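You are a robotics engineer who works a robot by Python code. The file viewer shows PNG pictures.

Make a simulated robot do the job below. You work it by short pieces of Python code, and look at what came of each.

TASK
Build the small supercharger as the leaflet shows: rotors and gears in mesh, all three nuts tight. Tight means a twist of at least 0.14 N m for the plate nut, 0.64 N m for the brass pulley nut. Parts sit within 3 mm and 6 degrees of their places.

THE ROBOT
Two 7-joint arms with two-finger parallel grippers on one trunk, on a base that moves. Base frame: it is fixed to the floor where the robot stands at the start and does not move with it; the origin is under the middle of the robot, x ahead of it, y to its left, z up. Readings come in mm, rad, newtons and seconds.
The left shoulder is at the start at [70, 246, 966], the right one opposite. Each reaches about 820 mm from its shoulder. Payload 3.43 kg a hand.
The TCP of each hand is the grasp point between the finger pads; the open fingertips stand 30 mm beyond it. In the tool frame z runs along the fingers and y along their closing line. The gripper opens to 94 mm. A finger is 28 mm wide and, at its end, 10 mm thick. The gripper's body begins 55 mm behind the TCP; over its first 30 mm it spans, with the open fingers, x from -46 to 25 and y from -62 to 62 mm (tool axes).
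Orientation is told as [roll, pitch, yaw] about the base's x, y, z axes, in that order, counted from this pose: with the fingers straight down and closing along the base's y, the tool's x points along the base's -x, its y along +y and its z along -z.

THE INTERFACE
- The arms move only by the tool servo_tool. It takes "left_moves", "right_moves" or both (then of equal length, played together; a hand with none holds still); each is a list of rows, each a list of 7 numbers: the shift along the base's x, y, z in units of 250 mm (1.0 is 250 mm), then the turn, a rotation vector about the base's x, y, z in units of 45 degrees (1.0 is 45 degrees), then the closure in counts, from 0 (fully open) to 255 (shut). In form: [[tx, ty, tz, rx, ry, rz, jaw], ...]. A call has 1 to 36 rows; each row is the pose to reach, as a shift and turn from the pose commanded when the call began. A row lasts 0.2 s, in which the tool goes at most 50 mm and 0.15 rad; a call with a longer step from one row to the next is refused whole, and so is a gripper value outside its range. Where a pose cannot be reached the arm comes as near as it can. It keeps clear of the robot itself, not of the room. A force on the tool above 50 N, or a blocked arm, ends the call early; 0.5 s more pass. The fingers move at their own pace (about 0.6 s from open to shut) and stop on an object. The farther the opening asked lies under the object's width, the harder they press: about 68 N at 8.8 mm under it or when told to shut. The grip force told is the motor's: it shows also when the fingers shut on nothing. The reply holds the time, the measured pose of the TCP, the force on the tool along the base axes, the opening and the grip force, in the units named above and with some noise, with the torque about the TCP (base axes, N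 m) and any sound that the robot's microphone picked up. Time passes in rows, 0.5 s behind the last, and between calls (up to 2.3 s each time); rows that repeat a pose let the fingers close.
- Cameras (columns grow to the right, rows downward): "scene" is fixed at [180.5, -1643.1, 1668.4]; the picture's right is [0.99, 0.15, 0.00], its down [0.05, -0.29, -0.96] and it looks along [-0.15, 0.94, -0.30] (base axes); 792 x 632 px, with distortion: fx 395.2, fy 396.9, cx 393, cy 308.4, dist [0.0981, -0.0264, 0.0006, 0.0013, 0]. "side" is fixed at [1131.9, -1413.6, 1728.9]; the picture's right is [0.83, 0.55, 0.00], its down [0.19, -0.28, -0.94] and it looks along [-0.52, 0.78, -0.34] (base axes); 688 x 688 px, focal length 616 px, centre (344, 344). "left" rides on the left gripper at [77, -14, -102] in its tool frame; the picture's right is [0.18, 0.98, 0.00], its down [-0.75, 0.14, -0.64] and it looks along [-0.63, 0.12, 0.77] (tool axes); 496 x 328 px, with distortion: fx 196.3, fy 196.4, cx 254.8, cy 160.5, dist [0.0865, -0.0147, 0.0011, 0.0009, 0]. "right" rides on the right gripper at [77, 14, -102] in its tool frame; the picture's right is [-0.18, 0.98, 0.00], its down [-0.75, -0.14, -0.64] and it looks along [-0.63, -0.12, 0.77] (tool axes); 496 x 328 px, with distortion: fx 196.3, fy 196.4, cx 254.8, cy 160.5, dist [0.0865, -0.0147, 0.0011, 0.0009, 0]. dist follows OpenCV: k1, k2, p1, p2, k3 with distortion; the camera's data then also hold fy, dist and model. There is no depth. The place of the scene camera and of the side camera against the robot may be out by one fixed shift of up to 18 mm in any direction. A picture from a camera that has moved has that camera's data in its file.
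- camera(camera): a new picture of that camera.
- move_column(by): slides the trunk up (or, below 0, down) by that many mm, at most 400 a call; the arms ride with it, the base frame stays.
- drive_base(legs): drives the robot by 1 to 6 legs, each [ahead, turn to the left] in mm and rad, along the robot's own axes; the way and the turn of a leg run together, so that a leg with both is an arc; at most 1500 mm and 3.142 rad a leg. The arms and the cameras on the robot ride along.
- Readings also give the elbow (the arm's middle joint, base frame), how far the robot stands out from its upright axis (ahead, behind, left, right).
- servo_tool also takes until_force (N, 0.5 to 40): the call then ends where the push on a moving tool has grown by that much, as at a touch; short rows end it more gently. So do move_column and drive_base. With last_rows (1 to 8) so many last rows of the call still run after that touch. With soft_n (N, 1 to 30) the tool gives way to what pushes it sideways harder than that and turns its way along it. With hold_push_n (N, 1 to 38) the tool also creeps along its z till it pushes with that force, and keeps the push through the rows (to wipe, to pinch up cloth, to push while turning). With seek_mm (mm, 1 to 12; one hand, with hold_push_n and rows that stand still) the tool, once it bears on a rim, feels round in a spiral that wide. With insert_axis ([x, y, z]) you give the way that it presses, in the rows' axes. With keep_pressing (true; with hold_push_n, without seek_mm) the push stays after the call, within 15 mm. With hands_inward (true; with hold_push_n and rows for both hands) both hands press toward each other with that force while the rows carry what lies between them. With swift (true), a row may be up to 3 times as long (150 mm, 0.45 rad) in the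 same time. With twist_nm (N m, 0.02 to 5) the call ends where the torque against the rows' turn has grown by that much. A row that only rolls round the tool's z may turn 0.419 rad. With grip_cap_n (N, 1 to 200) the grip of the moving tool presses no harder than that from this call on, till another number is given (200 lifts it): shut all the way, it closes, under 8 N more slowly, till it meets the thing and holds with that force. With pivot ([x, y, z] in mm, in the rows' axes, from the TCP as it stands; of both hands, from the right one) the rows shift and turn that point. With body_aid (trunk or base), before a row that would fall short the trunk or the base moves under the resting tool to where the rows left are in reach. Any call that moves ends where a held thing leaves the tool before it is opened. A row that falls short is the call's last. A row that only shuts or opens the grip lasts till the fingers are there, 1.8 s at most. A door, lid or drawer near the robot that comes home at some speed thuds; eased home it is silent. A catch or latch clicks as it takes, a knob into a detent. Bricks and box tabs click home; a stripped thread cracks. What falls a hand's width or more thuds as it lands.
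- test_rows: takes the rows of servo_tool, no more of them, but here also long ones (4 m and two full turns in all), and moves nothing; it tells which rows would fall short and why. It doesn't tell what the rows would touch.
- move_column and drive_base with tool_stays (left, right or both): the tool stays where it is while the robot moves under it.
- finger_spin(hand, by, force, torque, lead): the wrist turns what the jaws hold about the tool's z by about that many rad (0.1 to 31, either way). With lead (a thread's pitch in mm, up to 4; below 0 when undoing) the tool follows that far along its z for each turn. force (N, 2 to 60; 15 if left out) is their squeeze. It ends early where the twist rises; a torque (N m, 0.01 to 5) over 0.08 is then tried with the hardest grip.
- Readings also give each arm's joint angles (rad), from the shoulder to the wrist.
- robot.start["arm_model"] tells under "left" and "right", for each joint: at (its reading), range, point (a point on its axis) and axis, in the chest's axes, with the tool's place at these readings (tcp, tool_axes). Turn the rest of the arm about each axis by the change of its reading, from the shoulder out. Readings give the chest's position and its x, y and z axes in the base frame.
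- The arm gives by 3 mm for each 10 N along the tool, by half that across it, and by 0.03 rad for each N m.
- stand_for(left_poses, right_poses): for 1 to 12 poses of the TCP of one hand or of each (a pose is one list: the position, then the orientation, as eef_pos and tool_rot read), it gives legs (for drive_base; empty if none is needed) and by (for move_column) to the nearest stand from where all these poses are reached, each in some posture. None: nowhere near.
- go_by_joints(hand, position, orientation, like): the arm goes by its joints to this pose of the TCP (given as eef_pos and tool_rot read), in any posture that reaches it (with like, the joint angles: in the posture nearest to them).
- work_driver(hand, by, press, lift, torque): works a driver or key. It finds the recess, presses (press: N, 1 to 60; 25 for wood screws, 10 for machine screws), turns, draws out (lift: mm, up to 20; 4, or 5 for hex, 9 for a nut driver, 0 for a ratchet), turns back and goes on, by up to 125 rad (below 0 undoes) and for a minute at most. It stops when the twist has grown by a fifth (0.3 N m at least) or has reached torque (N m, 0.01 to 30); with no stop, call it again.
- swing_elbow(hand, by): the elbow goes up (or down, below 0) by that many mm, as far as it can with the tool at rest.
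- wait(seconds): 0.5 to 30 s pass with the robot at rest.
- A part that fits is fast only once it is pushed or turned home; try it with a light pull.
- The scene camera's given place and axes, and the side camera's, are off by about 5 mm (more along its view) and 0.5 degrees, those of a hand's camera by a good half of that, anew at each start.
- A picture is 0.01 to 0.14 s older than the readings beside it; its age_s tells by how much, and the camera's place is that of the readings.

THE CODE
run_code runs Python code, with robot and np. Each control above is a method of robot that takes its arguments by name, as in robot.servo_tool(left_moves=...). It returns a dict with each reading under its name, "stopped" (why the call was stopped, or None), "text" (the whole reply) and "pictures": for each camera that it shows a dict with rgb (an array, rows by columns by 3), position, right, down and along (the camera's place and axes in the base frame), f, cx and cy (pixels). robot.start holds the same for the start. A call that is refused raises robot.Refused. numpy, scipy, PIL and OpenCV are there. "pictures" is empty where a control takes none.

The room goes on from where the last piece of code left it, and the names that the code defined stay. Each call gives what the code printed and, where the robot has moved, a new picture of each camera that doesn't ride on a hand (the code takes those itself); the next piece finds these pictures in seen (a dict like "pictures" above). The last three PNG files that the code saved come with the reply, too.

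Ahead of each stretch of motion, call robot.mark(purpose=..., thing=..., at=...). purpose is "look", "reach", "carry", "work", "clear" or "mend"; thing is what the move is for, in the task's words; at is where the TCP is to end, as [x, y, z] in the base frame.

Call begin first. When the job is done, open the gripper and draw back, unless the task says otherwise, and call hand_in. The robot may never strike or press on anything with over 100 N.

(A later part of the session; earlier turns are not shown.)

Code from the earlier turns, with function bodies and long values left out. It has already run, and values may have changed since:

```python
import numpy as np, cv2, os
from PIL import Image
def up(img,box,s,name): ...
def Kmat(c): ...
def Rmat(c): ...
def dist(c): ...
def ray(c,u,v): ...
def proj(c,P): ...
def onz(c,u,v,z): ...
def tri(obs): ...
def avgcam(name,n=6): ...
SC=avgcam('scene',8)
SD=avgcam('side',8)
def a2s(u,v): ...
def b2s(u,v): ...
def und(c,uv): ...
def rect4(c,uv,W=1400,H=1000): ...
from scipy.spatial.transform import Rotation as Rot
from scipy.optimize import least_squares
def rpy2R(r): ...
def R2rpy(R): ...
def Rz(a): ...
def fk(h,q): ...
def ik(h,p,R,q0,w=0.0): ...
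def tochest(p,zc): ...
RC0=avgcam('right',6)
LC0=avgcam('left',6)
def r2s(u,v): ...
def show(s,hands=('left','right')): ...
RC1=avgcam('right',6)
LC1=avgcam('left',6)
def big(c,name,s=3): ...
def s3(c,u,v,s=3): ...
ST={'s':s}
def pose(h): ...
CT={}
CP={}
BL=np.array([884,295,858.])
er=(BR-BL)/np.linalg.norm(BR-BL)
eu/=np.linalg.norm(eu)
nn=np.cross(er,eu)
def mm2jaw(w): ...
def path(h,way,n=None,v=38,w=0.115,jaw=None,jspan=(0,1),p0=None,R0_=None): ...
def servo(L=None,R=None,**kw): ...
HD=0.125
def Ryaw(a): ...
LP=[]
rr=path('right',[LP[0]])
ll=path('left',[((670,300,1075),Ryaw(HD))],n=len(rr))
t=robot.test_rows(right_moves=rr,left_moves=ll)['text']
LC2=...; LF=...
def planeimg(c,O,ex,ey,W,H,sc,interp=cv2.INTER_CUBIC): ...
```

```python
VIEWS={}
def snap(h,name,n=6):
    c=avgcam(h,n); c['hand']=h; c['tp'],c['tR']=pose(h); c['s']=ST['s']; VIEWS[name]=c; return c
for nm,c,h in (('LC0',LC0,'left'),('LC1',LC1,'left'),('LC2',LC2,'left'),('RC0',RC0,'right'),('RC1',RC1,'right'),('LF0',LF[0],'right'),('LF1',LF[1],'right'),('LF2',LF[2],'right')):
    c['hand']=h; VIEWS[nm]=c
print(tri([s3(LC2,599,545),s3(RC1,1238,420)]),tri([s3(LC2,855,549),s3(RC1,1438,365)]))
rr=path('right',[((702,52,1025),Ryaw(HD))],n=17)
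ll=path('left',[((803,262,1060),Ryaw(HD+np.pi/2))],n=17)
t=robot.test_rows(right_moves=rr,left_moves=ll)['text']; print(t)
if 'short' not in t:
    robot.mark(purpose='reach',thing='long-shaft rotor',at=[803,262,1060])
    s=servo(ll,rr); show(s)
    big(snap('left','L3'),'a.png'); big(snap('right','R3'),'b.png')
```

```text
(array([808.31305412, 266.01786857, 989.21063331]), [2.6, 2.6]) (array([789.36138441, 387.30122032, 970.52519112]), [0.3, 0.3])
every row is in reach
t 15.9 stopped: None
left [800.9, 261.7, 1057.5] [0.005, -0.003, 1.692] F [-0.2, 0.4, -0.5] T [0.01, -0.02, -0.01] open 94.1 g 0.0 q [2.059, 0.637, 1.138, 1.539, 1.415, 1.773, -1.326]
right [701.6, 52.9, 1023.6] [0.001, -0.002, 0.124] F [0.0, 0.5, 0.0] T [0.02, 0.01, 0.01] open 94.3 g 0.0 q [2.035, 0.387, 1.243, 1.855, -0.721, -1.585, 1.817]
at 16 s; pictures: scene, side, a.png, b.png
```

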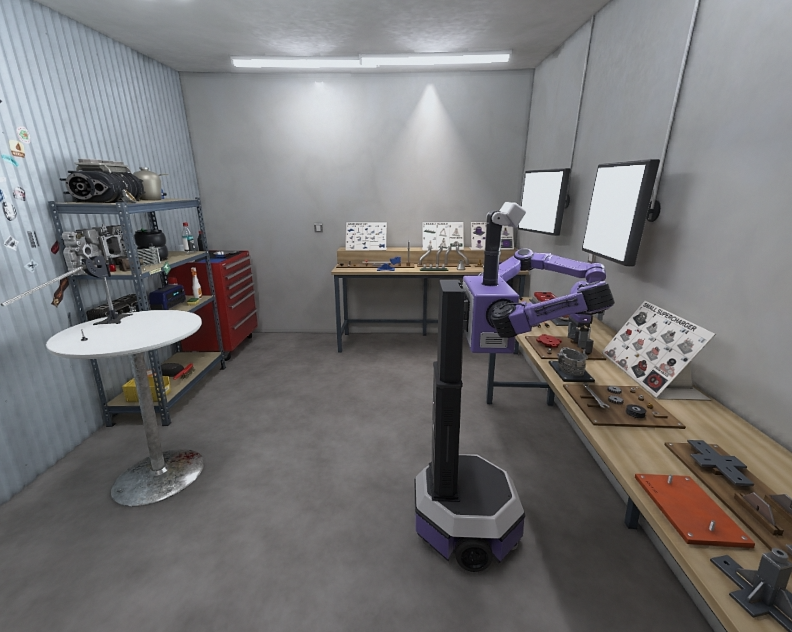

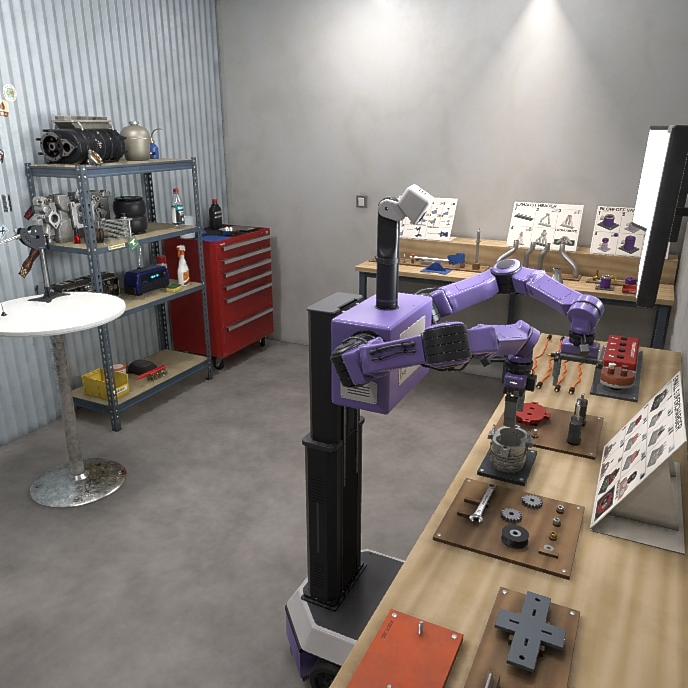

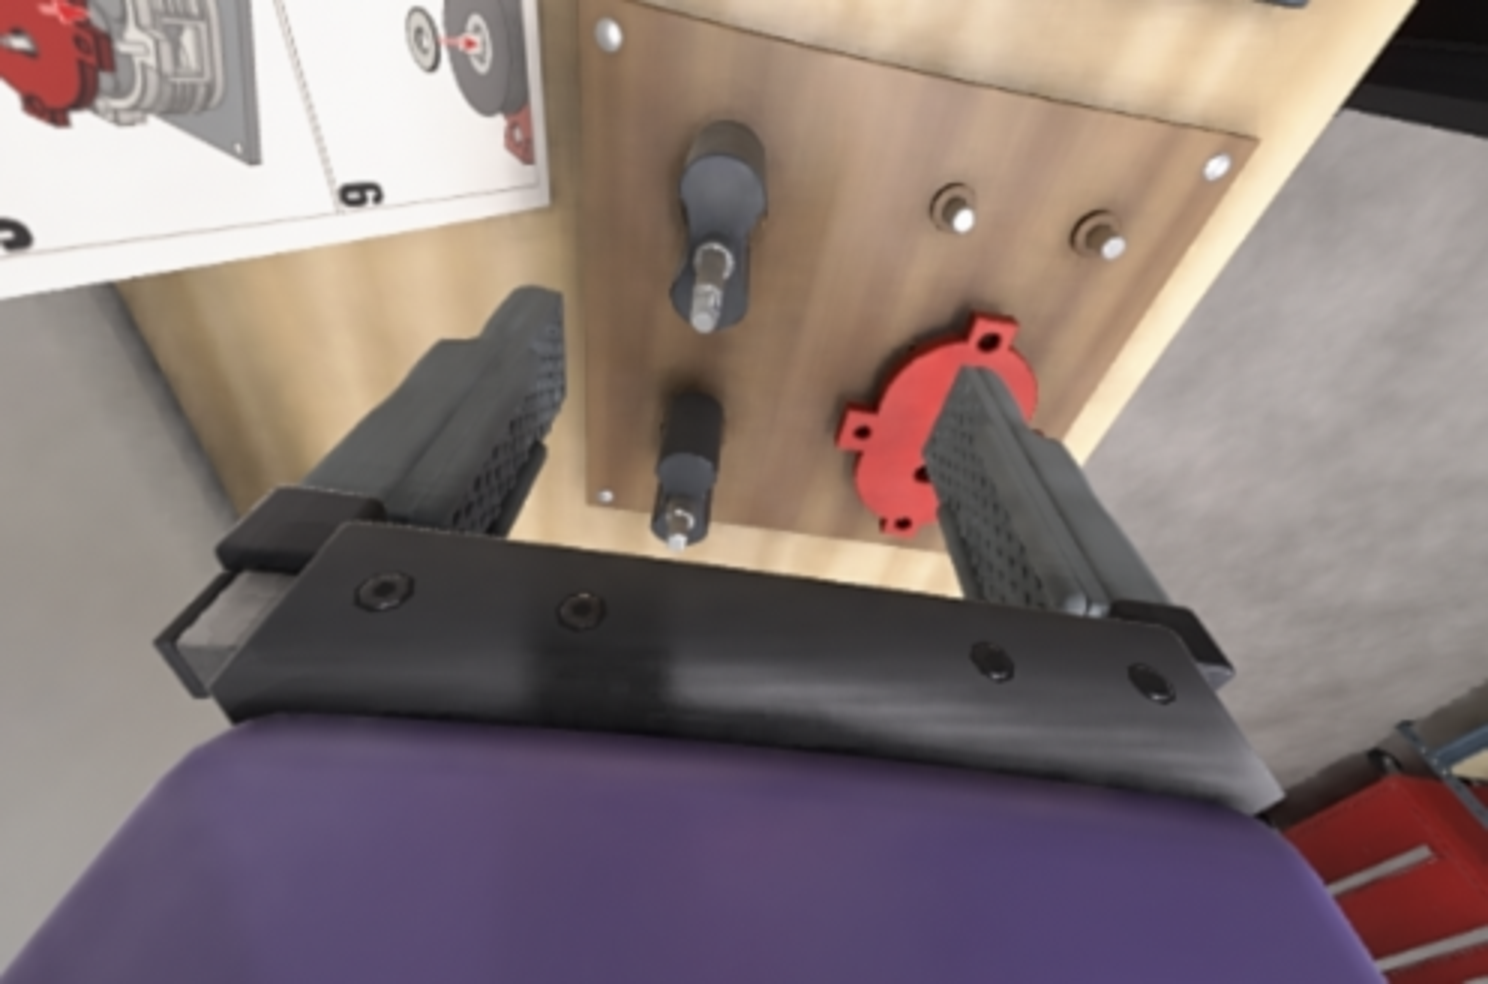

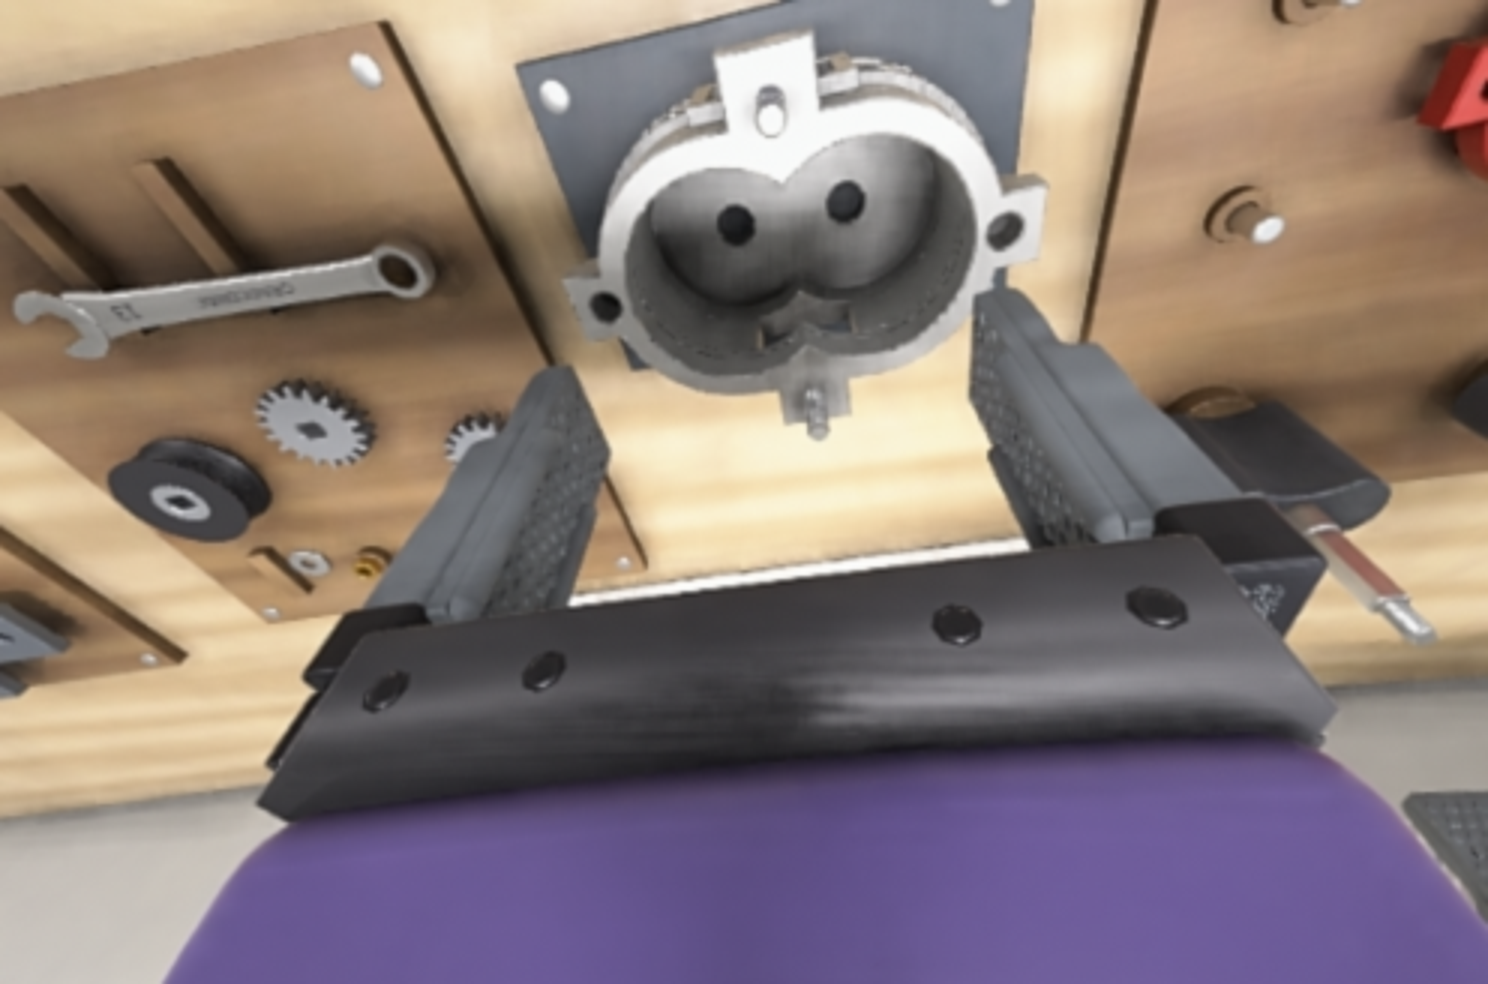

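```python
np.set_printoptions(suppress=True,linewidth=160)
for nm in ('L3','R3'):
    c=VIEWS[nm]; print(nm,(c['tR'].T@(c['position']-c['tp'])).round(2),Rot.from_matrix((Rmat(c)@c['tR']).T@CT[c['hand']]).as_rotvec().round(4),c['position'],c['along'])
for i in range(3):
    s=robot.wait(seconds=0.5); ST['s']=s
    print(s['t'],s['left_eef_pos'],s['left_tool_rot'],s['right_eef_pos'],s['right_tool_rot'])
    for h in ('left','right'):
        c=robot.camera(camera=h)['pictures'][h]; p,R=pose(h)
        print('   ',h,c['position'],c['along'],(R.T@(c['position']-p)).round(2),Rot.from_matrix((Rmat(c)@R).T@CT[h]).as_rotvec().round(4))
```

```text
L3 [  76.53  -15.01 -103.01] [ 0.0016 -0.0008 -0.0017] [ 825.6  187.3 1160.2] [-0.1977  0.6148 -0.7635]
R3 [  79.44   15.17 -101.84] [ 0.0007 -0.0006 -0.0041] [ 620.7   58.  1125.3] [ 0.6416 -0.0385 -0.7661]
16.4 [800.9, 261.6, 1057.5] [0.005, -0.003, 1.692] [701.4, 52.8, 1023.7] [0.001, 0.0, 0.124]
    left [ 825.5  187.1 1160.2] [-0.1969  0.6151 -0.7635] [  76.62  -14.9  -103.01] [ 0.0022 -0.0009 -0.0012]
    right [ 620.6   57.9 1125.4] [ 0.6413 -0.0383 -0.7664] [  79.55   15.16 -101.68] [ 0.0005 -0.0022 -0.0042]
16.9 [800.9, 261.6, 1057.6] [0.005, -0.003, 1.692] [701.4, 52.8, 1023.6] [0.001, -0.001, 0.126]
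    left [ 825.5  187.1 1160.3] [-0.1968  0.6151 -0.7635] [  76.62  -14.9  -103.01] [ 0.0023 -0.0009 -0.0012]
    right [ 620.6   57.9 1125.4] [ 0.6413 -0.0383 -0.7664] [  79.42   15.32 -101.86] [ 0.0005 -0.0012 -0.0023]
17.4 [800.9, 261.7, 1057.6] [0.005, -0.003, 1.692] [701.4, 52.8, 1023.6] [0.001, -0.001, 0.126]
    left [ 825.5  187.1 1160.3] [-0.1968  0.615  -0.7636] [  76.72  -14.89 -103.01] [ 0.0023 -0.0008 -0.0012]
    right [ 620.6   57.9 1125.4] [ 0.6413 -0.0383 -0.7664] [  79.42   15.32 -101.86] [ 0.0005 -0.0012 -0.0023]
at 17 s; pictures: scene, side
```

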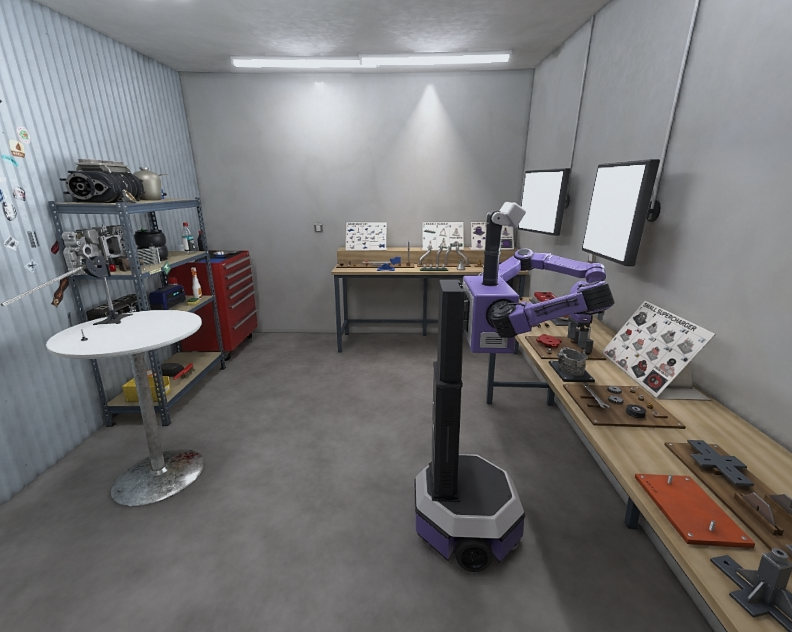

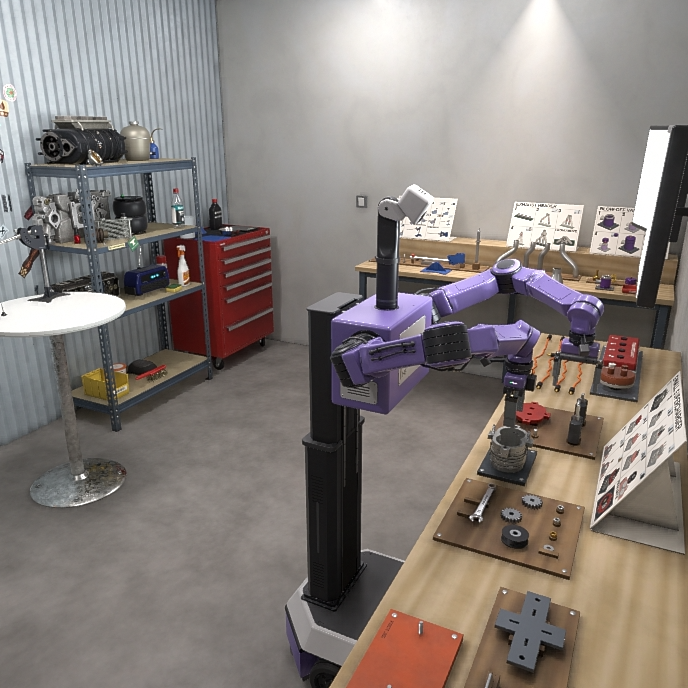

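```python
from scipy.ndimage import map_coordinates, gaussian_filter1d
EU=np.array([np.cos(HD),np.sin(HD),0]); EV=np.array([-np.sin(HD),np.cos(HD),0]); EZ=np.array([0,0,1.])
def ortho(c,P,half,sc,grid=0,marks=()):
    hw,hh=(half,half) if np.isscalar(half) else half
    O=np.array(P,float)+EV*hw+EU*hh
    im=planeimg(c,O,-EV,-EU,2*hw,2*hh,sc).copy()
    if grid:
        for k in np.arange(-(hw//grid)*grid,hw+1e-6,grid):
            for l in np.arange(-(hh//grid)*grid,hh+1e-6,grid):
                cv2.circle(im,(int(round((hw+k)*sc)),int(round((hh+l)*sc))),2 if (k==0 and l==0) else 1,(0,255,0),-1)
    for m in marks:
        q=np.array(m[0],float)-O; x=-(q@EV)*sc; y=-(q@EU)*sc
        cv2.circle(im,(int(round(x*16)),int(round(y*16))),int(round(m[1]*sc*16)),(0,255,255),1,cv2.LINE_AA,4)
    return im
def fitc(c,P,r,pol,sr=2.0,chan=None,fixr=False,arc=None,it=3):
    """pol=+1: inside brighter. horizontal circle at P[2]"""
    g=c['rgb'].astype(float); g=g.mean(2) if chan is None else g@np.array(chan,float)
    P=np.array(P,float); th=np.linspace(0,2*np.pi,48,endpoint=False) if arc is None else np.linspace(arc[0],arc[1],36)
    D=np.c_[np.cos(th),np.sin(th),0*th]
    for k in range(it):
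        rs=r+np.arange(-sr,sr+1e-6,0.1); rs=rs[rs>0.2]
        X=P+D[:,None,:]*rs[None,:,None]
        uv=proj(c,X.reshape(-1,3)); I=map_coordinates(g,[uv[:,1],uv[:,0]],order=3,mode='nearest').reshape(len(th),-1)
        G=-gaussian_filter1d(I,2,axis=1,order=1,mode='nearest'); G=np.abs(G) if pol==0 else pol*G
        j=G.argmax(1); wt=np.clip(G.max(1),0,None); wt=np.minimum(wt/(np.median(wt)+1e-9),1)
        E=(P+D*rs[j][:,None])[:,:2]
        f=lambda x:wt*(np.linalg.norm(E-x[:2],axis=1)-(r if fixr else x[2]))
        o=least_squares(f,np.r_[P[:2],r],loss='cauchy',f_scale=0.25)
        P[:2]=o.x[:2]; r=r if fixr else o.x[2]; sr=max(1.2,sr*0.7)
    return P,r,float(np.median(np.abs(o.fun)))
def tile(ims,ncol,name,labels=None):
    h=max(i.shape[0] for i in ims); w=max(i.shape[1] for i in ims); nr=-(-len(ims)//ncol)
    T=np.zeros((nr*(h+2),ncol*(w+2),3),np.uint8)
    for k,i in enumerate(ims):
        i=i.copy()
        if labels: cv2.putText(i,labels[k],(2,11),cv2.FONT_HERSHEY_SIMPLEX,0.4,(0,0,255),1,cv2.LINE_AA)
        y,x=divmod(k,ncol); T[y*(h+2):y*(h+2)+i.shape[0],x*(w+2):x*(w+2)+i.shape[1]]=i
    Image.fromarray(T).save(name)
V=VIEWS
# hand-picked starting pixels (3x pictures)
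PIX={
'tL_nR':{'LC1':(723,301),'RC1':(1149,38),'L3':(1216,166)},
'tL_nL':{'LC1':(1052,361),'LC2':(1129,66)},
'tL_fR':{'LC1':(684,557),'L3':(608,34)},
'tL_fL':{'LC2':(910,515),'L3':(605,496)},
'b_nR':{'LC1':(384,258),'RC1':(800,154),'R3':(555,95)},
'b_nL':{'LC1':(630,308),'RC1':(1037,98)},
'b_fL':{'LC1':(626,427),'LC2':(420,215)},
'tR_nL':{'LC1':(263,206),'RC1':(708,146),'R3':(366,69)},
'tR_fL':{'LC2':(48,390),'RC1':(773,444),'R3':(624,562)},
'tR_fR':{'LC1':(29,476),'R3':(270,612)},
'pinA':{'LC1':(759,372),'RC1':(1209,102),'LC2':(617,72),'L3':(1113,246)},
'pinB':{'LC1':(743,449),'RC1':(1176,220),'LC2':(612,249),'L3':(962,219),'R3':(1268,229)},
'earR':{'LC1':(369,386),'RC1':(838,261),'R3':(605,307)},
'earL':{'LC1':(585,421),'RC1':(1042,218),'LC2':(245,106),'R3':(1005,229)},
'flL':{'RC1':(949,206),'LC2':(97,22),'R3':(846,201)},
'flR':{'RC1':(887,219),'R3':(736,225)},
'plR':{'LC1':(815,427),'RC1':(1281,148),'LC2':(727,195),'L3':(989,342)},
'plN':{'LC1':(917,388),'RC1':(1446,24),'LC2':(894,104)},
'plF':{'LC1':(878,486),'RC1':(1366,203),'LC2':(836,316),'L3':(862,432)},
'plL':{'LC2':(991,248),'L3':(903,523)},
'plS1':{'LC1':(869,434),'RC1':(1361,129),'LC2':(816,214)},
'plS2':{'RC1':(1445,110),'LC2':(906,232)},
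}
SPEC={}
for k in PIX:
    SPEC[k]=(4.3,1,(0,0,1)) if k[0] in 'tb' else (3.6,1,(0,0,1)) if k[:3]=='pin' else (4.5,-1,None) if k[:3]=='ear' else (6.5,-1,None) if k[:2]=='fl' else (6,-1,(1,0,0)) if k[:3]=='plS' else (4.3,-1,(1,0,0))
OBS={};X0={};ims=[];lb=[]
for k,d in PIX.items():
    p,e=tri([s3(V[n],*uv) for n,uv in d.items()]); X0[k]=p; out=[]
    for n,uv in d.items():
        p1=onz(*s3(V[n],*uv),p[2]); r,pol,ch=SPEC[k]
        q,r,res=fitc(V[n],p1,r,pol,chan=ch); OBS[k,n]=proj(V[n],q)[0]; out.append((n,round(r,1),round(res,2)))
        ims.append(ortho(V[n],q,9,7,marks=[(q,r)])); lb.append(k+' '+n)
    print(k,p.round(1),e,out)
tile(ims,11,'a.png',lb)
```

```text
tL_nR [610.4 194.3 860.2] [3.7, 4.6, 2.6] [('LC1', np.float64(3.8), 0.25), ('RC1', np.float64(4.5), 0.11), ('L3', np.float64(4.5), 0.09)]
tL_nL [581.9 435.3 860.3] [0.1, 0.1] [('LC1', np.float64(4.4), 0.11), ('LC2', np.float64(4.7), 0.08)]
tL_fR [877.5 224.8 859.7] [1.6, 1.6] [('LC1', np.float64(4.3), 0.25), ('L3', np.float64(4.8), 0.04)]
tL_fL [847.1 470.2 860.6] [1.6, 1.6] [('LC2', np.float64(3.5), 0.08), ('L3', np.float64(3.8), 0.27)]
b_nR [649.9 -20.1 871. ] [1.4, 0.3, 1.7] [('LC1', np.float64(4.8), 0.11), ('RC1', np.float64(4.1), 0.1), ('R3', np.float64(4.7), 0.07)]
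b_nL [629.5 131.6 876.3] [0.3, 0.3] [('LC1', np.float64(4.3), 0.02), ('RC1', np.float64(4.5), 0.1)]
b_fL [736.  143.9 863.6] [0.8, 0.8] [('LC1', np.float64(4.6), 0.11), ('LC2', np.float64(4.9), 0.09)]
tR_nL [641.3 -83.5 868.6] [1.9, 0.3, 2.1] [('LC1', np.float64(4.7), 0.18), ('RC1', np.float64(3.5), 0.15), ('R3', np.float64(4.4), 0.08)]
tR_fL [902.5 -51.8 864.2] [1.8, 0.8, 1.4] [('LC2', np.float64(5.0), 0.3), ('RC1', np.float64(3.5), 0.22), ('R3', np.float64(2.7), 0.1)]
tR_fR [ 955.  -317.9  846.7] [2.1, 2.1] [('LC1', np.float64(3.6), 0.46), ('R3', np.float64(4.8), 0.18)]
pinA [643.9 231.2 883. ] [3.2, 4.9, 0.7, 2.8] [('LC1', np.float64(4.2), 0.03), ('RC1', np.float64(4.4), 0.19), ('LC2', np.float64(4.1), 0.1), ('L3', np.float64(4.4), 0.11)]
pinB [712.6 239.7 884.2] [3.3, 4.0, 2.0, 4.7, 3.5] [('LC1', np.float64(4.4), 0.22), ('RC1', np.float64(4.6), 0.2), ('LC2', np.float64(4.4), 0.11), ('L3', np.float64(4.3), 0.09), ('R3', np.float64(4.4), 0.17)]
earR [696.8   0.4 943.5] [1.8, 0.7, 1.8] [('LC1', np.float64(4.6), 0.1), ('RC1', np.float64(5.0), 0.09), ('R3', np.float64(4.9), 0.1)]
earL [683.1 125.5 940.3] [2.8, 1.6, 2.2, 0.7] [('LC1', np.float64(4.7), 0.1), ('RC1', np.float64(5.0), 0.14), ('LC2', np.float64(5.0), 0.1), ('R3', np.float64(5.1), 0.09)]
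flL [678.4  77.4 919.5] [3.4, 3.3, 3.6] [('RC1', np.float64(6.6), 0.09), ('LC2', np.float64(5.9), 0.13), ('R3', np.float64(6.2), 0.1)]
flR [694.  42. 878.] [0.0, 0.0] [('RC1', np.float64(7.2), 0.09), ('R3', np.float64(7.6), 0.11)]
plR [673.1 285.3 886.9] [3.0, 4.1, 1.5, 2.9] [('LC1', np.float64(4.7), 0.13), ('RC1', np.float64(5.1), 0.19), ('LC2', np.float64(5.4), 0.1), ('L3', np.float64(5.2), 0.1)]
plN [616.2 338.2 895.4] [1.8, 2.5, 2.6] [('LC1', np.float64(3.9), 0.11), ('RC1', np.float64(4.5), 0.11), ('LC2', np.float64(5.0), 0.1)]
plF [711.4 354.5 888. ] [2.0, 4.3, 2.8, 2.9] [('LC1', np.float64(3.7), 0.13), ('RC1', np.float64(4.5), 0.17), ('LC2', np.float64(4.5), 0.16), ('L3', np.float64(4.3), 0.16)]
plL [658.7 412.8 884.6] [2.1, 2.1] [('LC2', np.float64(5.5), 0.08), ('L3', np.float64(4.9), 0.11)]
plS1 [663.5 323.  895.5] [2.2, 1.6, 1.9] [('LC1', np.float64(6.6), 0.13), ('RC1', np.float64(6.8), 0.1), ('LC2', np.float64(7.3), 0.1)]
plS2 [658.1 364.5 898.3] [1.5, 1.5] [('RC1', np.float64(6.9), 0.18), ('LC2', np.float64(7.1), 0.11)]
at 17 s; pictures: a.png
```

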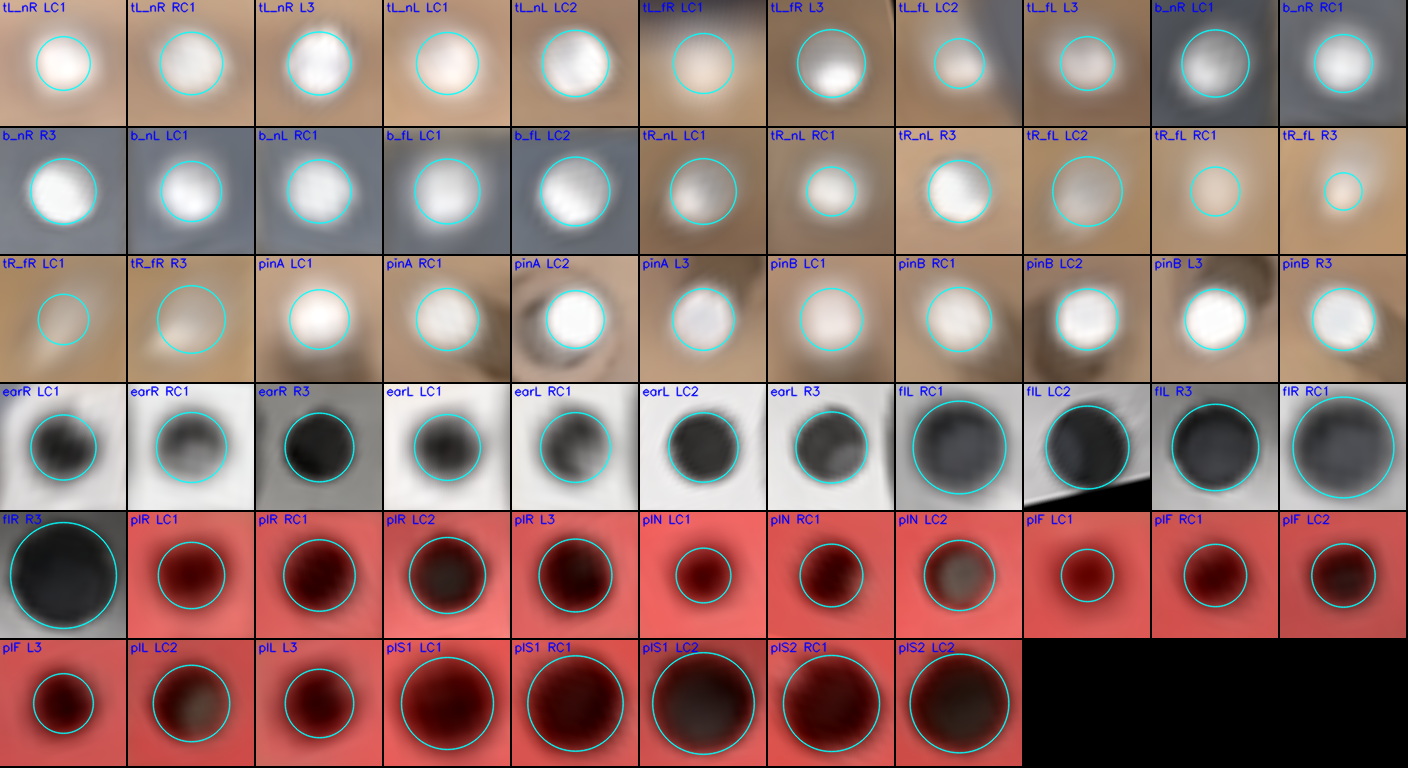

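```python
MOUNT={'left':np.zeros(6),'right':np.zeros(6)}
for n,c in V.items():
    c['p_raw']=c['position'].copy(); c['R_raw']=Rmat(c).copy()
def orth(R):
    U,_,Vt=np.linalg.svd(R); return U@Vt
def corr(c,m,e=np.zeros(6)):
    R=orth(c['R_raw']); d=dict(c)
    d['position']=c['p_raw']+R.T@m[:3]+e[:3]
    Rn=Rot.from_rotvec(m[3:]).as_matrix()@R@Rot.from_rotvec(e[3:]).as_matrix()
    d['right'],d['down'],d['along']=Rn; return d
GROUP=[['tL_nR','tL_nL','tL_fR','tL_fL','tR_nL','tR_fL','tR_fR'],['b_nR','b_nL','b_fL'],['pinA','pinB'],['earR','earL'],['flL','flR'],['plR','plN','plF','plL','plS1','plS2']]
WT={}
EXTRA=[]
def BA(sp=0.5,sr=0.001,verbose=True):
    keys=sorted({k for k,n in OBS}); vs=sorted({n for k,n in OBS})
    x0=np.r_[MOUNT['left'],MOUNT['right'],np.zeros(6*len(vs)),np.array([X0[k] for k in keys]).ravel()]
    byv={n:[k for k in keys if (k,n) in OBS] for n in vs}
    def un(x):
        return {'left':x[:6],'right':x[6:12]},dict(zip(vs,x[12:12+6*len(vs)].reshape(-1,6))),dict(zip(keys,x[12+6*len(vs):].reshape(-1,3)))
    def f(x,det=False):
        m,e,X=un(x); r=[]; D={}
        for n in vs:
            c=corr(V[n],m[V[n]['hand']],e[n]); ks=byv[n]
            d=proj(c,np.array([X[k] for k in ks]))-np.array([OBS[k,n] for k in ks])
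            sg=np.array([WT.get((k,n),0.35 if k[0] in 'tb' else 0.15) for k in ks])
            r.append((d/sg[:,None]).ravel()); r.append(e[n]/np.r_[[sp]*3,[sr]*3]); D[n]=(ks,d)
        for h in m: r.append(m[h]/np.r_[[3]*3,[0.005]*3])
        for g in GROUP:
            z=np.array([X[k][2] for k in g if k in X]); r.append((z-z.mean())/0.1)
        for fn in EXTRA: r.append(fn(m,e,X))
        return D if det else np.concatenate(r)
    o=least_squares(f,x0,loss='soft_l1',f_scale=2,x_scale='jac')
    m,e,X=un(o.x); cov=np.linalg.inv(o.jac.T@o.jac); sd=np.sqrt(np.diag(cov))
    for h in m: MOUNT[h]=m[h].copy()
    for k in X: X0[k]=X[k].copy()
    for n in V: V[n].update(corr(V[n],MOUNT[V[n]['hand']],e.get(n,np.zeros(6))))
    if verbose:
        print('cost',o.cost,len(o.fun)-len(o.x))
        print('L',m['left'].round(4),sd[:6].round(4));print('R',m['right'].round(4),sd[6:12].round(4))
        for n,(ks,d) in f(o.x,True).items(): print(n,e[n].round(4),'rms',np.sqrt((d**2).mean()).round(2),[ (k,dd.round(1).tolist()) for k,dd in zip(ks,d) if np.abs(dd).max()>0.6])
        for k in keys: print(k,X[k].round(2))
    return X
X=BA()
```

```text
cost 165.69705160491802 82
L [ 1.9949  1.5756  0.0654 -0.0047 -0.0018  0.0015] [0.854  1.6583 1.8627 0.0021 0.002  0.0025]
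R [-3.112   2.0018  3.09    0.001  -0.0004  0.0024] [1.2628 1.7669 1.9198 0.0022 0.0021 0.0026]
L3 [-0.0421  0.0606 -0.6415  0.0002  0.0004 -0.0002] rms 0.06 []
LC1 [-0.1532  0.2463 -0.018   0.0003 -0.     -0.001 ] rms 0.1 []
LC2 [ 0.1094 -0.2234  0.7169 -0.0007  0.      0.0011] rms 0.43 [('flL', [0.2, -2.2])]
R3 [ 0.2211 -0.1193  0.063  -0.0008  0.0002  0.0001] rms 0.17 []
RC1 [-0.1323  0.0369 -0.0878  0.0008 -0.0002 -0.0002] rms 1.11 [('flL', [3.4, 0.4]), ('flR', [5.2, -0.1])]
b_fL [736.9  145.43 861.48]
b_nL [635.49 132.59 861.48]
b_nR [655.41 -24.64 861.49]
earL [688.29 123.88 933.19]
earR [704.56  -3.73 933.22]
flL [681.07  76.67 918.48]
flR [685.71  40.93 918.45]
pinA [644.41 230.96 882.06]
pinB [713.9  239.38 882.02]
plF [710.83 355.34 884.74]
plL [657.19 413.23 884.75]
plN [619.29 343.78 884.75]
plR [673.1  285.92 884.73]
plS1 [667.79 327.69 884.74]
plS2 [662.38 371.36 884.74]
tL_fL [844.3  470.88 859.32]
tL_fR [875.67 226.13 859.32]
tL_nL [580.57 438.56 859.32]
tL_nR [610.57 193.48 859.32]
tR_fL [908.77 -55.69 859.32]
tR_fR [ 941.4  -300.    859.32]
tR_nL [646.16 -89.33 859.32]
at 17 s; pictures: none, as the robot has not moved
```

```python
OBS['flR','LC2']=OBS.pop(('flL','LC2')); X0['flL'][2]=X0['flR'][2]=868
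X=BA()
a=X['earL']-X['earR']; print('ear dist',np.linalg.norm(a),np.arctan2(-a[0],a[1]),(X['earL']+X['earR'])/2,(X['flL']+X['flR'])/2,np.linalg.norm(X['flL']-X['flR']))
a=X['plL']-X['plR']; print('plate',np.linalg.norm(a),np.arctan2(-a[0],a[1]),np.linalg.norm(X['plN']-X['plF']),np.linalg.norm(X['plS1']-X['plS2']))
HC=(X['earL']+X['earR'])/2
Image.fromarray(ortho(V['R3'],HC,(85,70),7,grid=10)).save('a.png')
up(V['L3']['rgb'],(205,30,275,195),7,'b.png')
up(V['LC2']['rgb'],(175,118,315,195),9,'c.png')
```

```text
cost 17.19613714889923 82
L [ 2.3397  2.1992  0.5241 -0.0059 -0.0016  0.0028] [0.8505 1.6532 1.8586 0.0021 0.002  0.0025]
R [-2.1135  1.7988  2.8277  0.0015  0.001   0.002 ] [1.2209 1.761  1.9207 0.0021 0.0021 0.0026]
L3 [-0.0644  0.0483 -0.54    0.0001  0.0003 -0.0002] rms 0.06 []
LC1 [-0.0009  0.3313 -0.1894 -0.0001  0.0001 -0.0001] rms 0.09 []
LC2 [-0.0134 -0.3176  0.9423 -0.0001 -0.0001  0.0002] rms 0.14 [('tR_fL', [0.1, -0.6])]
R3 [ 0.3488  0.1479 -0.0482 -0.0006  0.0001  0.0005] rms 0.16 []
RC1 [-0.2591 -0.2109  0.0236  0.0007 -0.0001 -0.0006] rms 0.1 []
b_fL [737.2  145.62 861.91]
b_nL [635.53 132.94 861.91]
b_nR [655.26 -23.77 861.92]
earL [688.16 124.46 934.02]
earR [704.14  -2.68 934.03]
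flL [693.57  82.87 872.25]
flR [699.27  39.06 872.25]
pinA [644.55 231.07 882.73]
pinB [713.85 239.57 882.7 ]
plF [710.74 355.26 885.25]
plL [657.07 412.98 885.25]
plN [619.35 343.68 885.26]
plR [673.14 285.96 885.24]
plS1 [667.82 327.65 885.24]
plS2 [662.37 371.21 885.24]
tL_fL [843.71 470.77 859.75]
tL_fR [875.34 226.5  859.75]
tL_nL [580.54 438.18 859.75]
tL_nR [610.65 193.7  859.75]
tR_fL [908.98 -55.23 859.75]
tR_fR [ 940.85 -299.19  859.76]
tR_nL [645.96 -88.38 859.76]
ear dist 128.14129643875646 0.12504859365116733 [696.15215434  60.89253703 934.02663462] [696.41817835  60.96078267 872.25041927] 44.178161095563304
plate 128.02573528379045 0.12577842610717777 92.11721303926156 43.90423251353616
at 17 s; pictures: a.png, b.png, c.png
```

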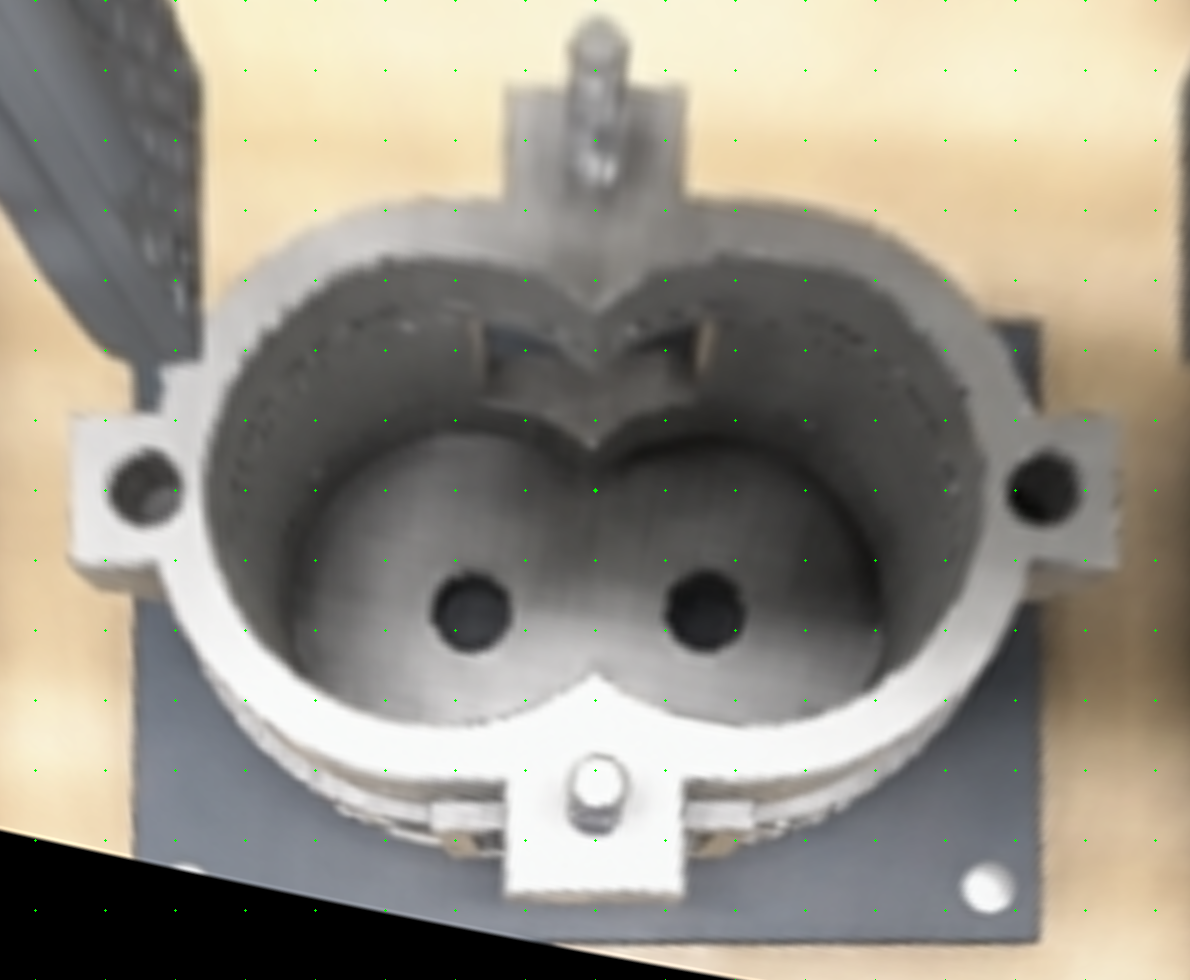

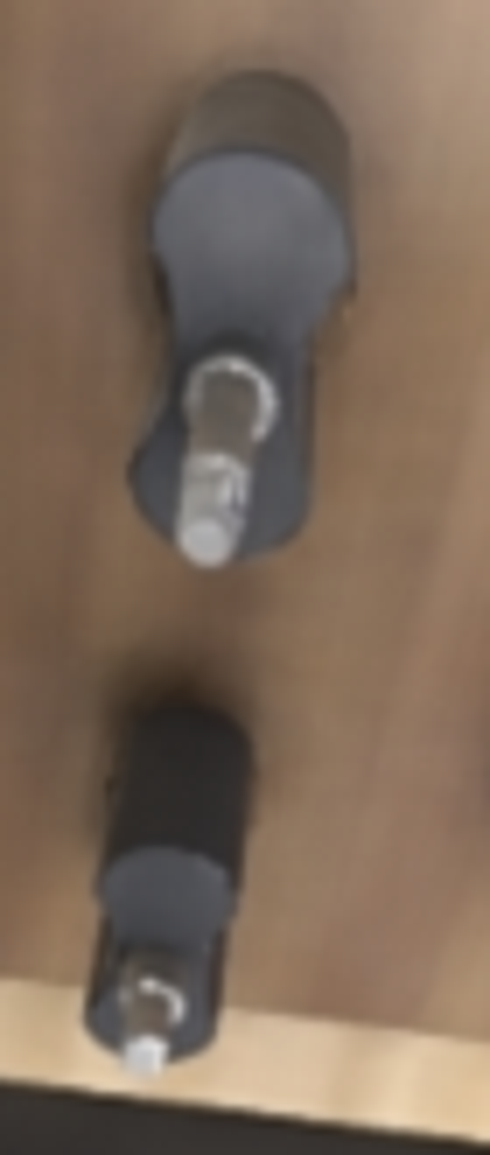

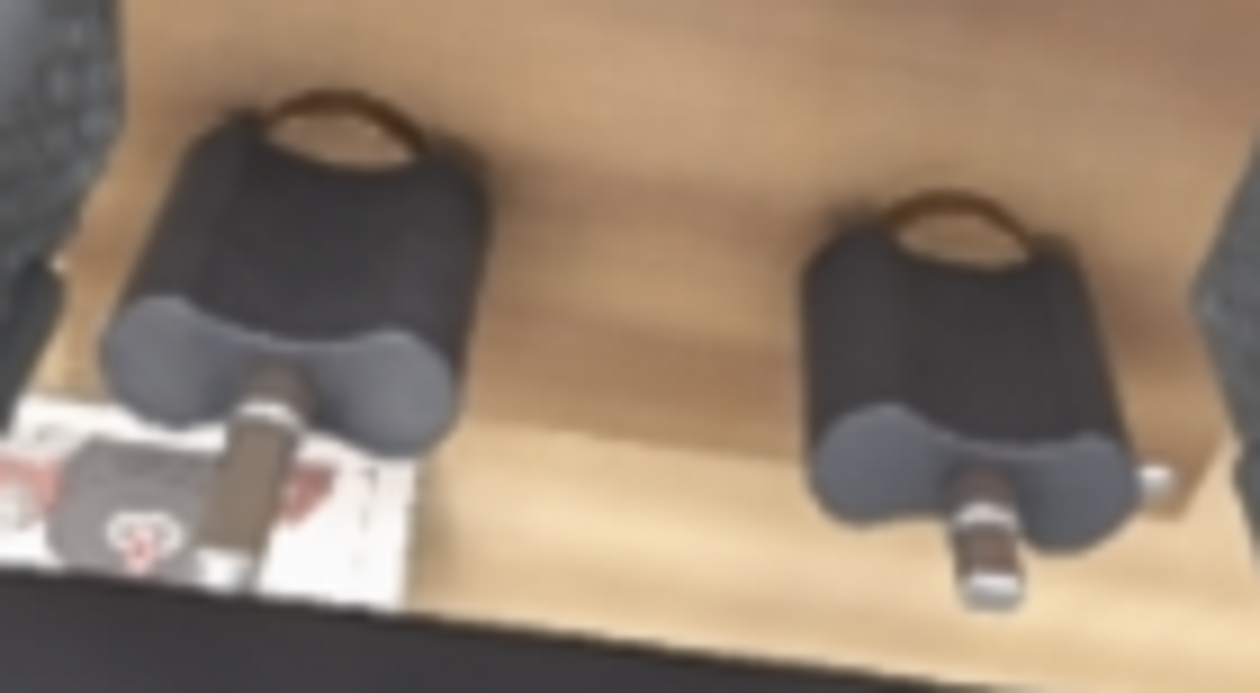

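```python
def nomCT(h):
    return orth(Rmat(robot.start['pictures'][h])@rpy2R(robot.start[h+'_tool_rot']))
for h in ('left','right'): print(nomCT(h).round(4), rpy2R(robot.start[h+'_tool_rot']).T@(robot.start['pictures'][h]['position']-np.array(robot.start[h+'_eef_pos'])))
# nominal mount: mirror pair, picture's right lies in the tool's xy plane
def mkCT(a,b,sg):
    al=np.array([-np.sin(b)*np.cos(a),sg*np.sin(b)*np.sin(a),np.cos(b)]); rt=np.array([sg*np.sin(a),np.cos(a),0]); return np.array([rt,np.cross(al,rt),al])
A_=np.arctan2(0.1845,0.9828); B_=np.arccos(0.7666)
CTN={'left':mkCT(A_,B_,1),'right':mkCT(A_,B_,-1)}; CPN={'left':np.array([77.,-14.4,-102]),'right':np.array([77.,14.4,-102])}
print(CTN['left'].round(4))
def camtcp(c):
    h=c['hand']; R=orth(c['R_raw']).T@CTN[h]; return c['p_raw']-R@CPN[h],R
for n in ('L3','R3'): p,R=camtcp(V[n]); print(n,p.round(2),R2rpy(R).round(4),V[n]['tp'],R2rpy(V[n]['tR']).round(4))
def toolcam(c):
    h=c['hand']; d=dict(c); d['p_raw']=CPN[h]; d['R_raw']=CTN[h]; return corr(d,MOUNT[h])
def overlay(c,box,s,lines=(),pts=()):
    x0,y0,x1,y1=box
    im=np.array(Image.fromarray(c['rgb'][y0:y1,x0:x1]).resize(((x1-x0)*s,(y1-y0)*s),Image.BICUBIC))
    T=lambda P:((proj(c,P)-[x0,y0]+.5)*s-.5)
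    for L in lines: cv2.polylines(im,[np.round(T(np.array(L,float))*16).astype(np.int32)],False,(0,255,0),1,cv2.LINE_AA,4)
    for p in pts: cv2.circle(im,tuple(np.round(T(p)[0]*16).astype(int)),32,(255,0,0),-1,cv2.LINE_AA,4)
    return im
def fing(w): return [[(x,sg*w/2,z) for x,z in ((14,-20),(14,30),(-14,30),(-14,-20))] for sg in (1,-1)]
tile([overlay(toolcam(V['LC2']),(140,85,370,185),6,fing(94.1)),overlay(toolcam(V['LF0']),(140,85,370,185),6,fing(94.3))],1,'a.png')
def z7(u,v): return (V['L3'],205+(u+.5)/7-.5,30+(v+.5)/7-.5)
def z9(u,v): return (V['LC2'],175+(u+.5)/9-.5,118+(v+.5)/9-.5)
print('short top',tri([z7(143,1055),z9(992,590)]))
print('long top',tri([z7(205,543),s3(V['R3'],1422,634),s3(V['RC1'],1242,423)]))
print('long shoulder',tri([z7(232,402),z9(266,420)]),'short',tri([z7(153,1002),z9(984,518)]))
```

```text
[[ 0.1825  0.9832  0.0035]
 [-0.7522  0.1419 -0.6435]
 [-0.6332  0.1148  0.7654]] [  76.78398234  -14.24423941 -100.63961298]
[[-0.1833  0.983  -0.0035]
 [-0.754  -0.1429 -0.6411]
 [-0.6308 -0.1149  0.7674]] [  77.69544946   13.8        -101.63354335]
[[ 0.1845  0.9828  0.    ]
 [-0.7534  0.1414 -0.6421]
 [-0.6311  0.1185  0.7666]]
L3 [ 801.49  262.35 1058.58] [ 0.0043 -0.0041  1.6922] [ 800.9  261.7 1057.5] [ 0.005 -0.003  1.692]
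R3 [ 698.98   53.36 1023.36] [ 0.0005 -0.0009  0.1248] [ 701.6   52.9 1023.6] [ 0.001 -0.002  0.124]
short top (array([800.59998247, 396.75746911, 959.44218826]), [0.4, 0.4])
long top (array([816.42246893, 268.46431777, 990.04344365]), [0.7, 0.9, 1.4])
long shoulder (array([816.07417488, 267.25802884, 942.65956763]), [0.6, 0.6]) short (array([799.98985567, 397.43783906, 942.02096468]), [0.9, 0.9])
at 17 s; pictures: a.png
```

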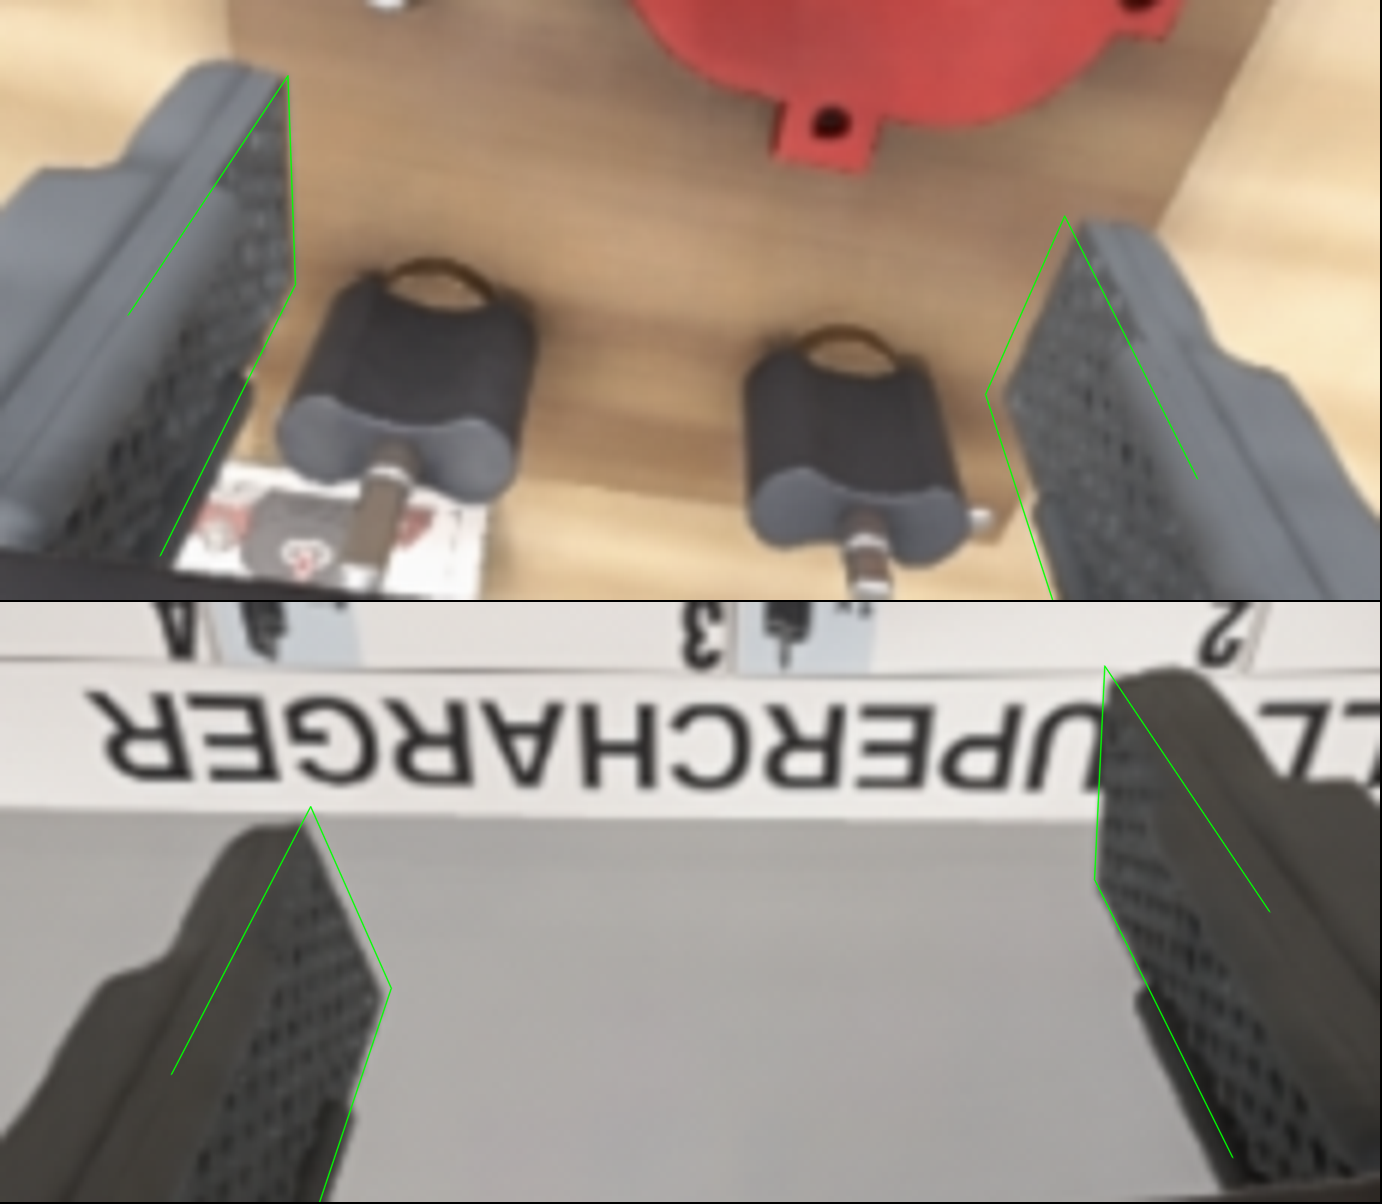

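```python
def edgepts(c,A,B,N,sr=3.5,n=14,chan=None,pol=0):
    """image points of the strongest edge near the 3D segment A-B, searched along the image normal"""
    g=c['rgb'].astype(float); g=g.mean(2) if chan is None else g@np.array(chan,float)
    uv=proj(c,np.linspace(A,B,n)); t=uv[-1]-uv[0]; t/=np.linalg.norm(t); nr=np.array([-t[1],t[0]])
    if N is not None and (proj(c,np.array(A)+np.array(N))[0]-uv[0])@nr<0: nr=-nr
    ds=np.arange(-sr,sr+1e-6,0.1); Q=uv[:,None]+ds[None,:,None]*nr
    I=map_coordinates(g,[Q[...,1],Q[...,0]],order=3,mode='nearest'); G=gaussian_filter1d(I,3,axis=1,order=1,mode='nearest')
    G=np.abs(G) if pol==0 else pol*G
    j=G.argmax(1); return uv+ds[j][:,None]*nr
FE={}
for n in ('LC2','LF0','RC1','L3'):
    c=toolcam(V[n]); out={}
    for sg in (1,-1):
        e1=edgepts(c,(9,sg*47.5,30),(-10,sg*47.5,30),(0,-sg,0),pol=1)
        e2=edgepts(c,(-14,sg*47.5,26),(-14,sg*47.5,8),(0,-sg,0),pol=1)
        out[sg]=(e1,e2)
        # y where these edges lie, if z=30 / x=-14
        y1=[(lambda d:(c['position']+d*(30-c['position'][2])/d[2]))(ray(c,*p)) for p in e1]
        y2=[(lambda d:(c['position']+d*(-14-c['position'][0])/d[0]))(ray(c,*p)) for p in e2]
        print(n,sg,np.round([p[1] for p in y1],1)[::3],np.round([p[1] for p in y2],1)[::3])
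    FE[n]=out
```

```text
LC2 1 [49.3 49.2 49.4 49.2 49.3] [49.4 49.6 49.6 49.6 49.5]
LC2 -1 [-47.2 -47.4 -47.4 -47.3 -47.1] [-47.7 -47.4 -47.6 -47.5 -47.8]
LF0 1 [47.6 46.3 45.7 47.6 47.4] [47.  47.1 46.9 47.1 47. ]
LF0 -1 [-48.6 -48.8 -48.7 -48.9 -48.8] [-47.9 -47.6 -47.8 -47.9 -47.8]
RC1 1 [47.4 47.5 47.6 47.6 47.4] [47.  47.1 46.9 47.  46.8]
RC1 -1 [-48.5 -48.6 -48.6 -48.8 -48.8] [-47.8 -48.7 -47.7 -47.9 -47.8]
L3 1 [49.4 49.3 49.4 49.3 49.5] [49.6 45.8 46.  49.6 49.6]
L3 -1 [-47.2 -47.4 -47.4 -47.1 -47.3] [-47.7 -47.4 -47.6 -47.5 -47.6]
at 17 s; pictures: none, as the robot has not moved
```

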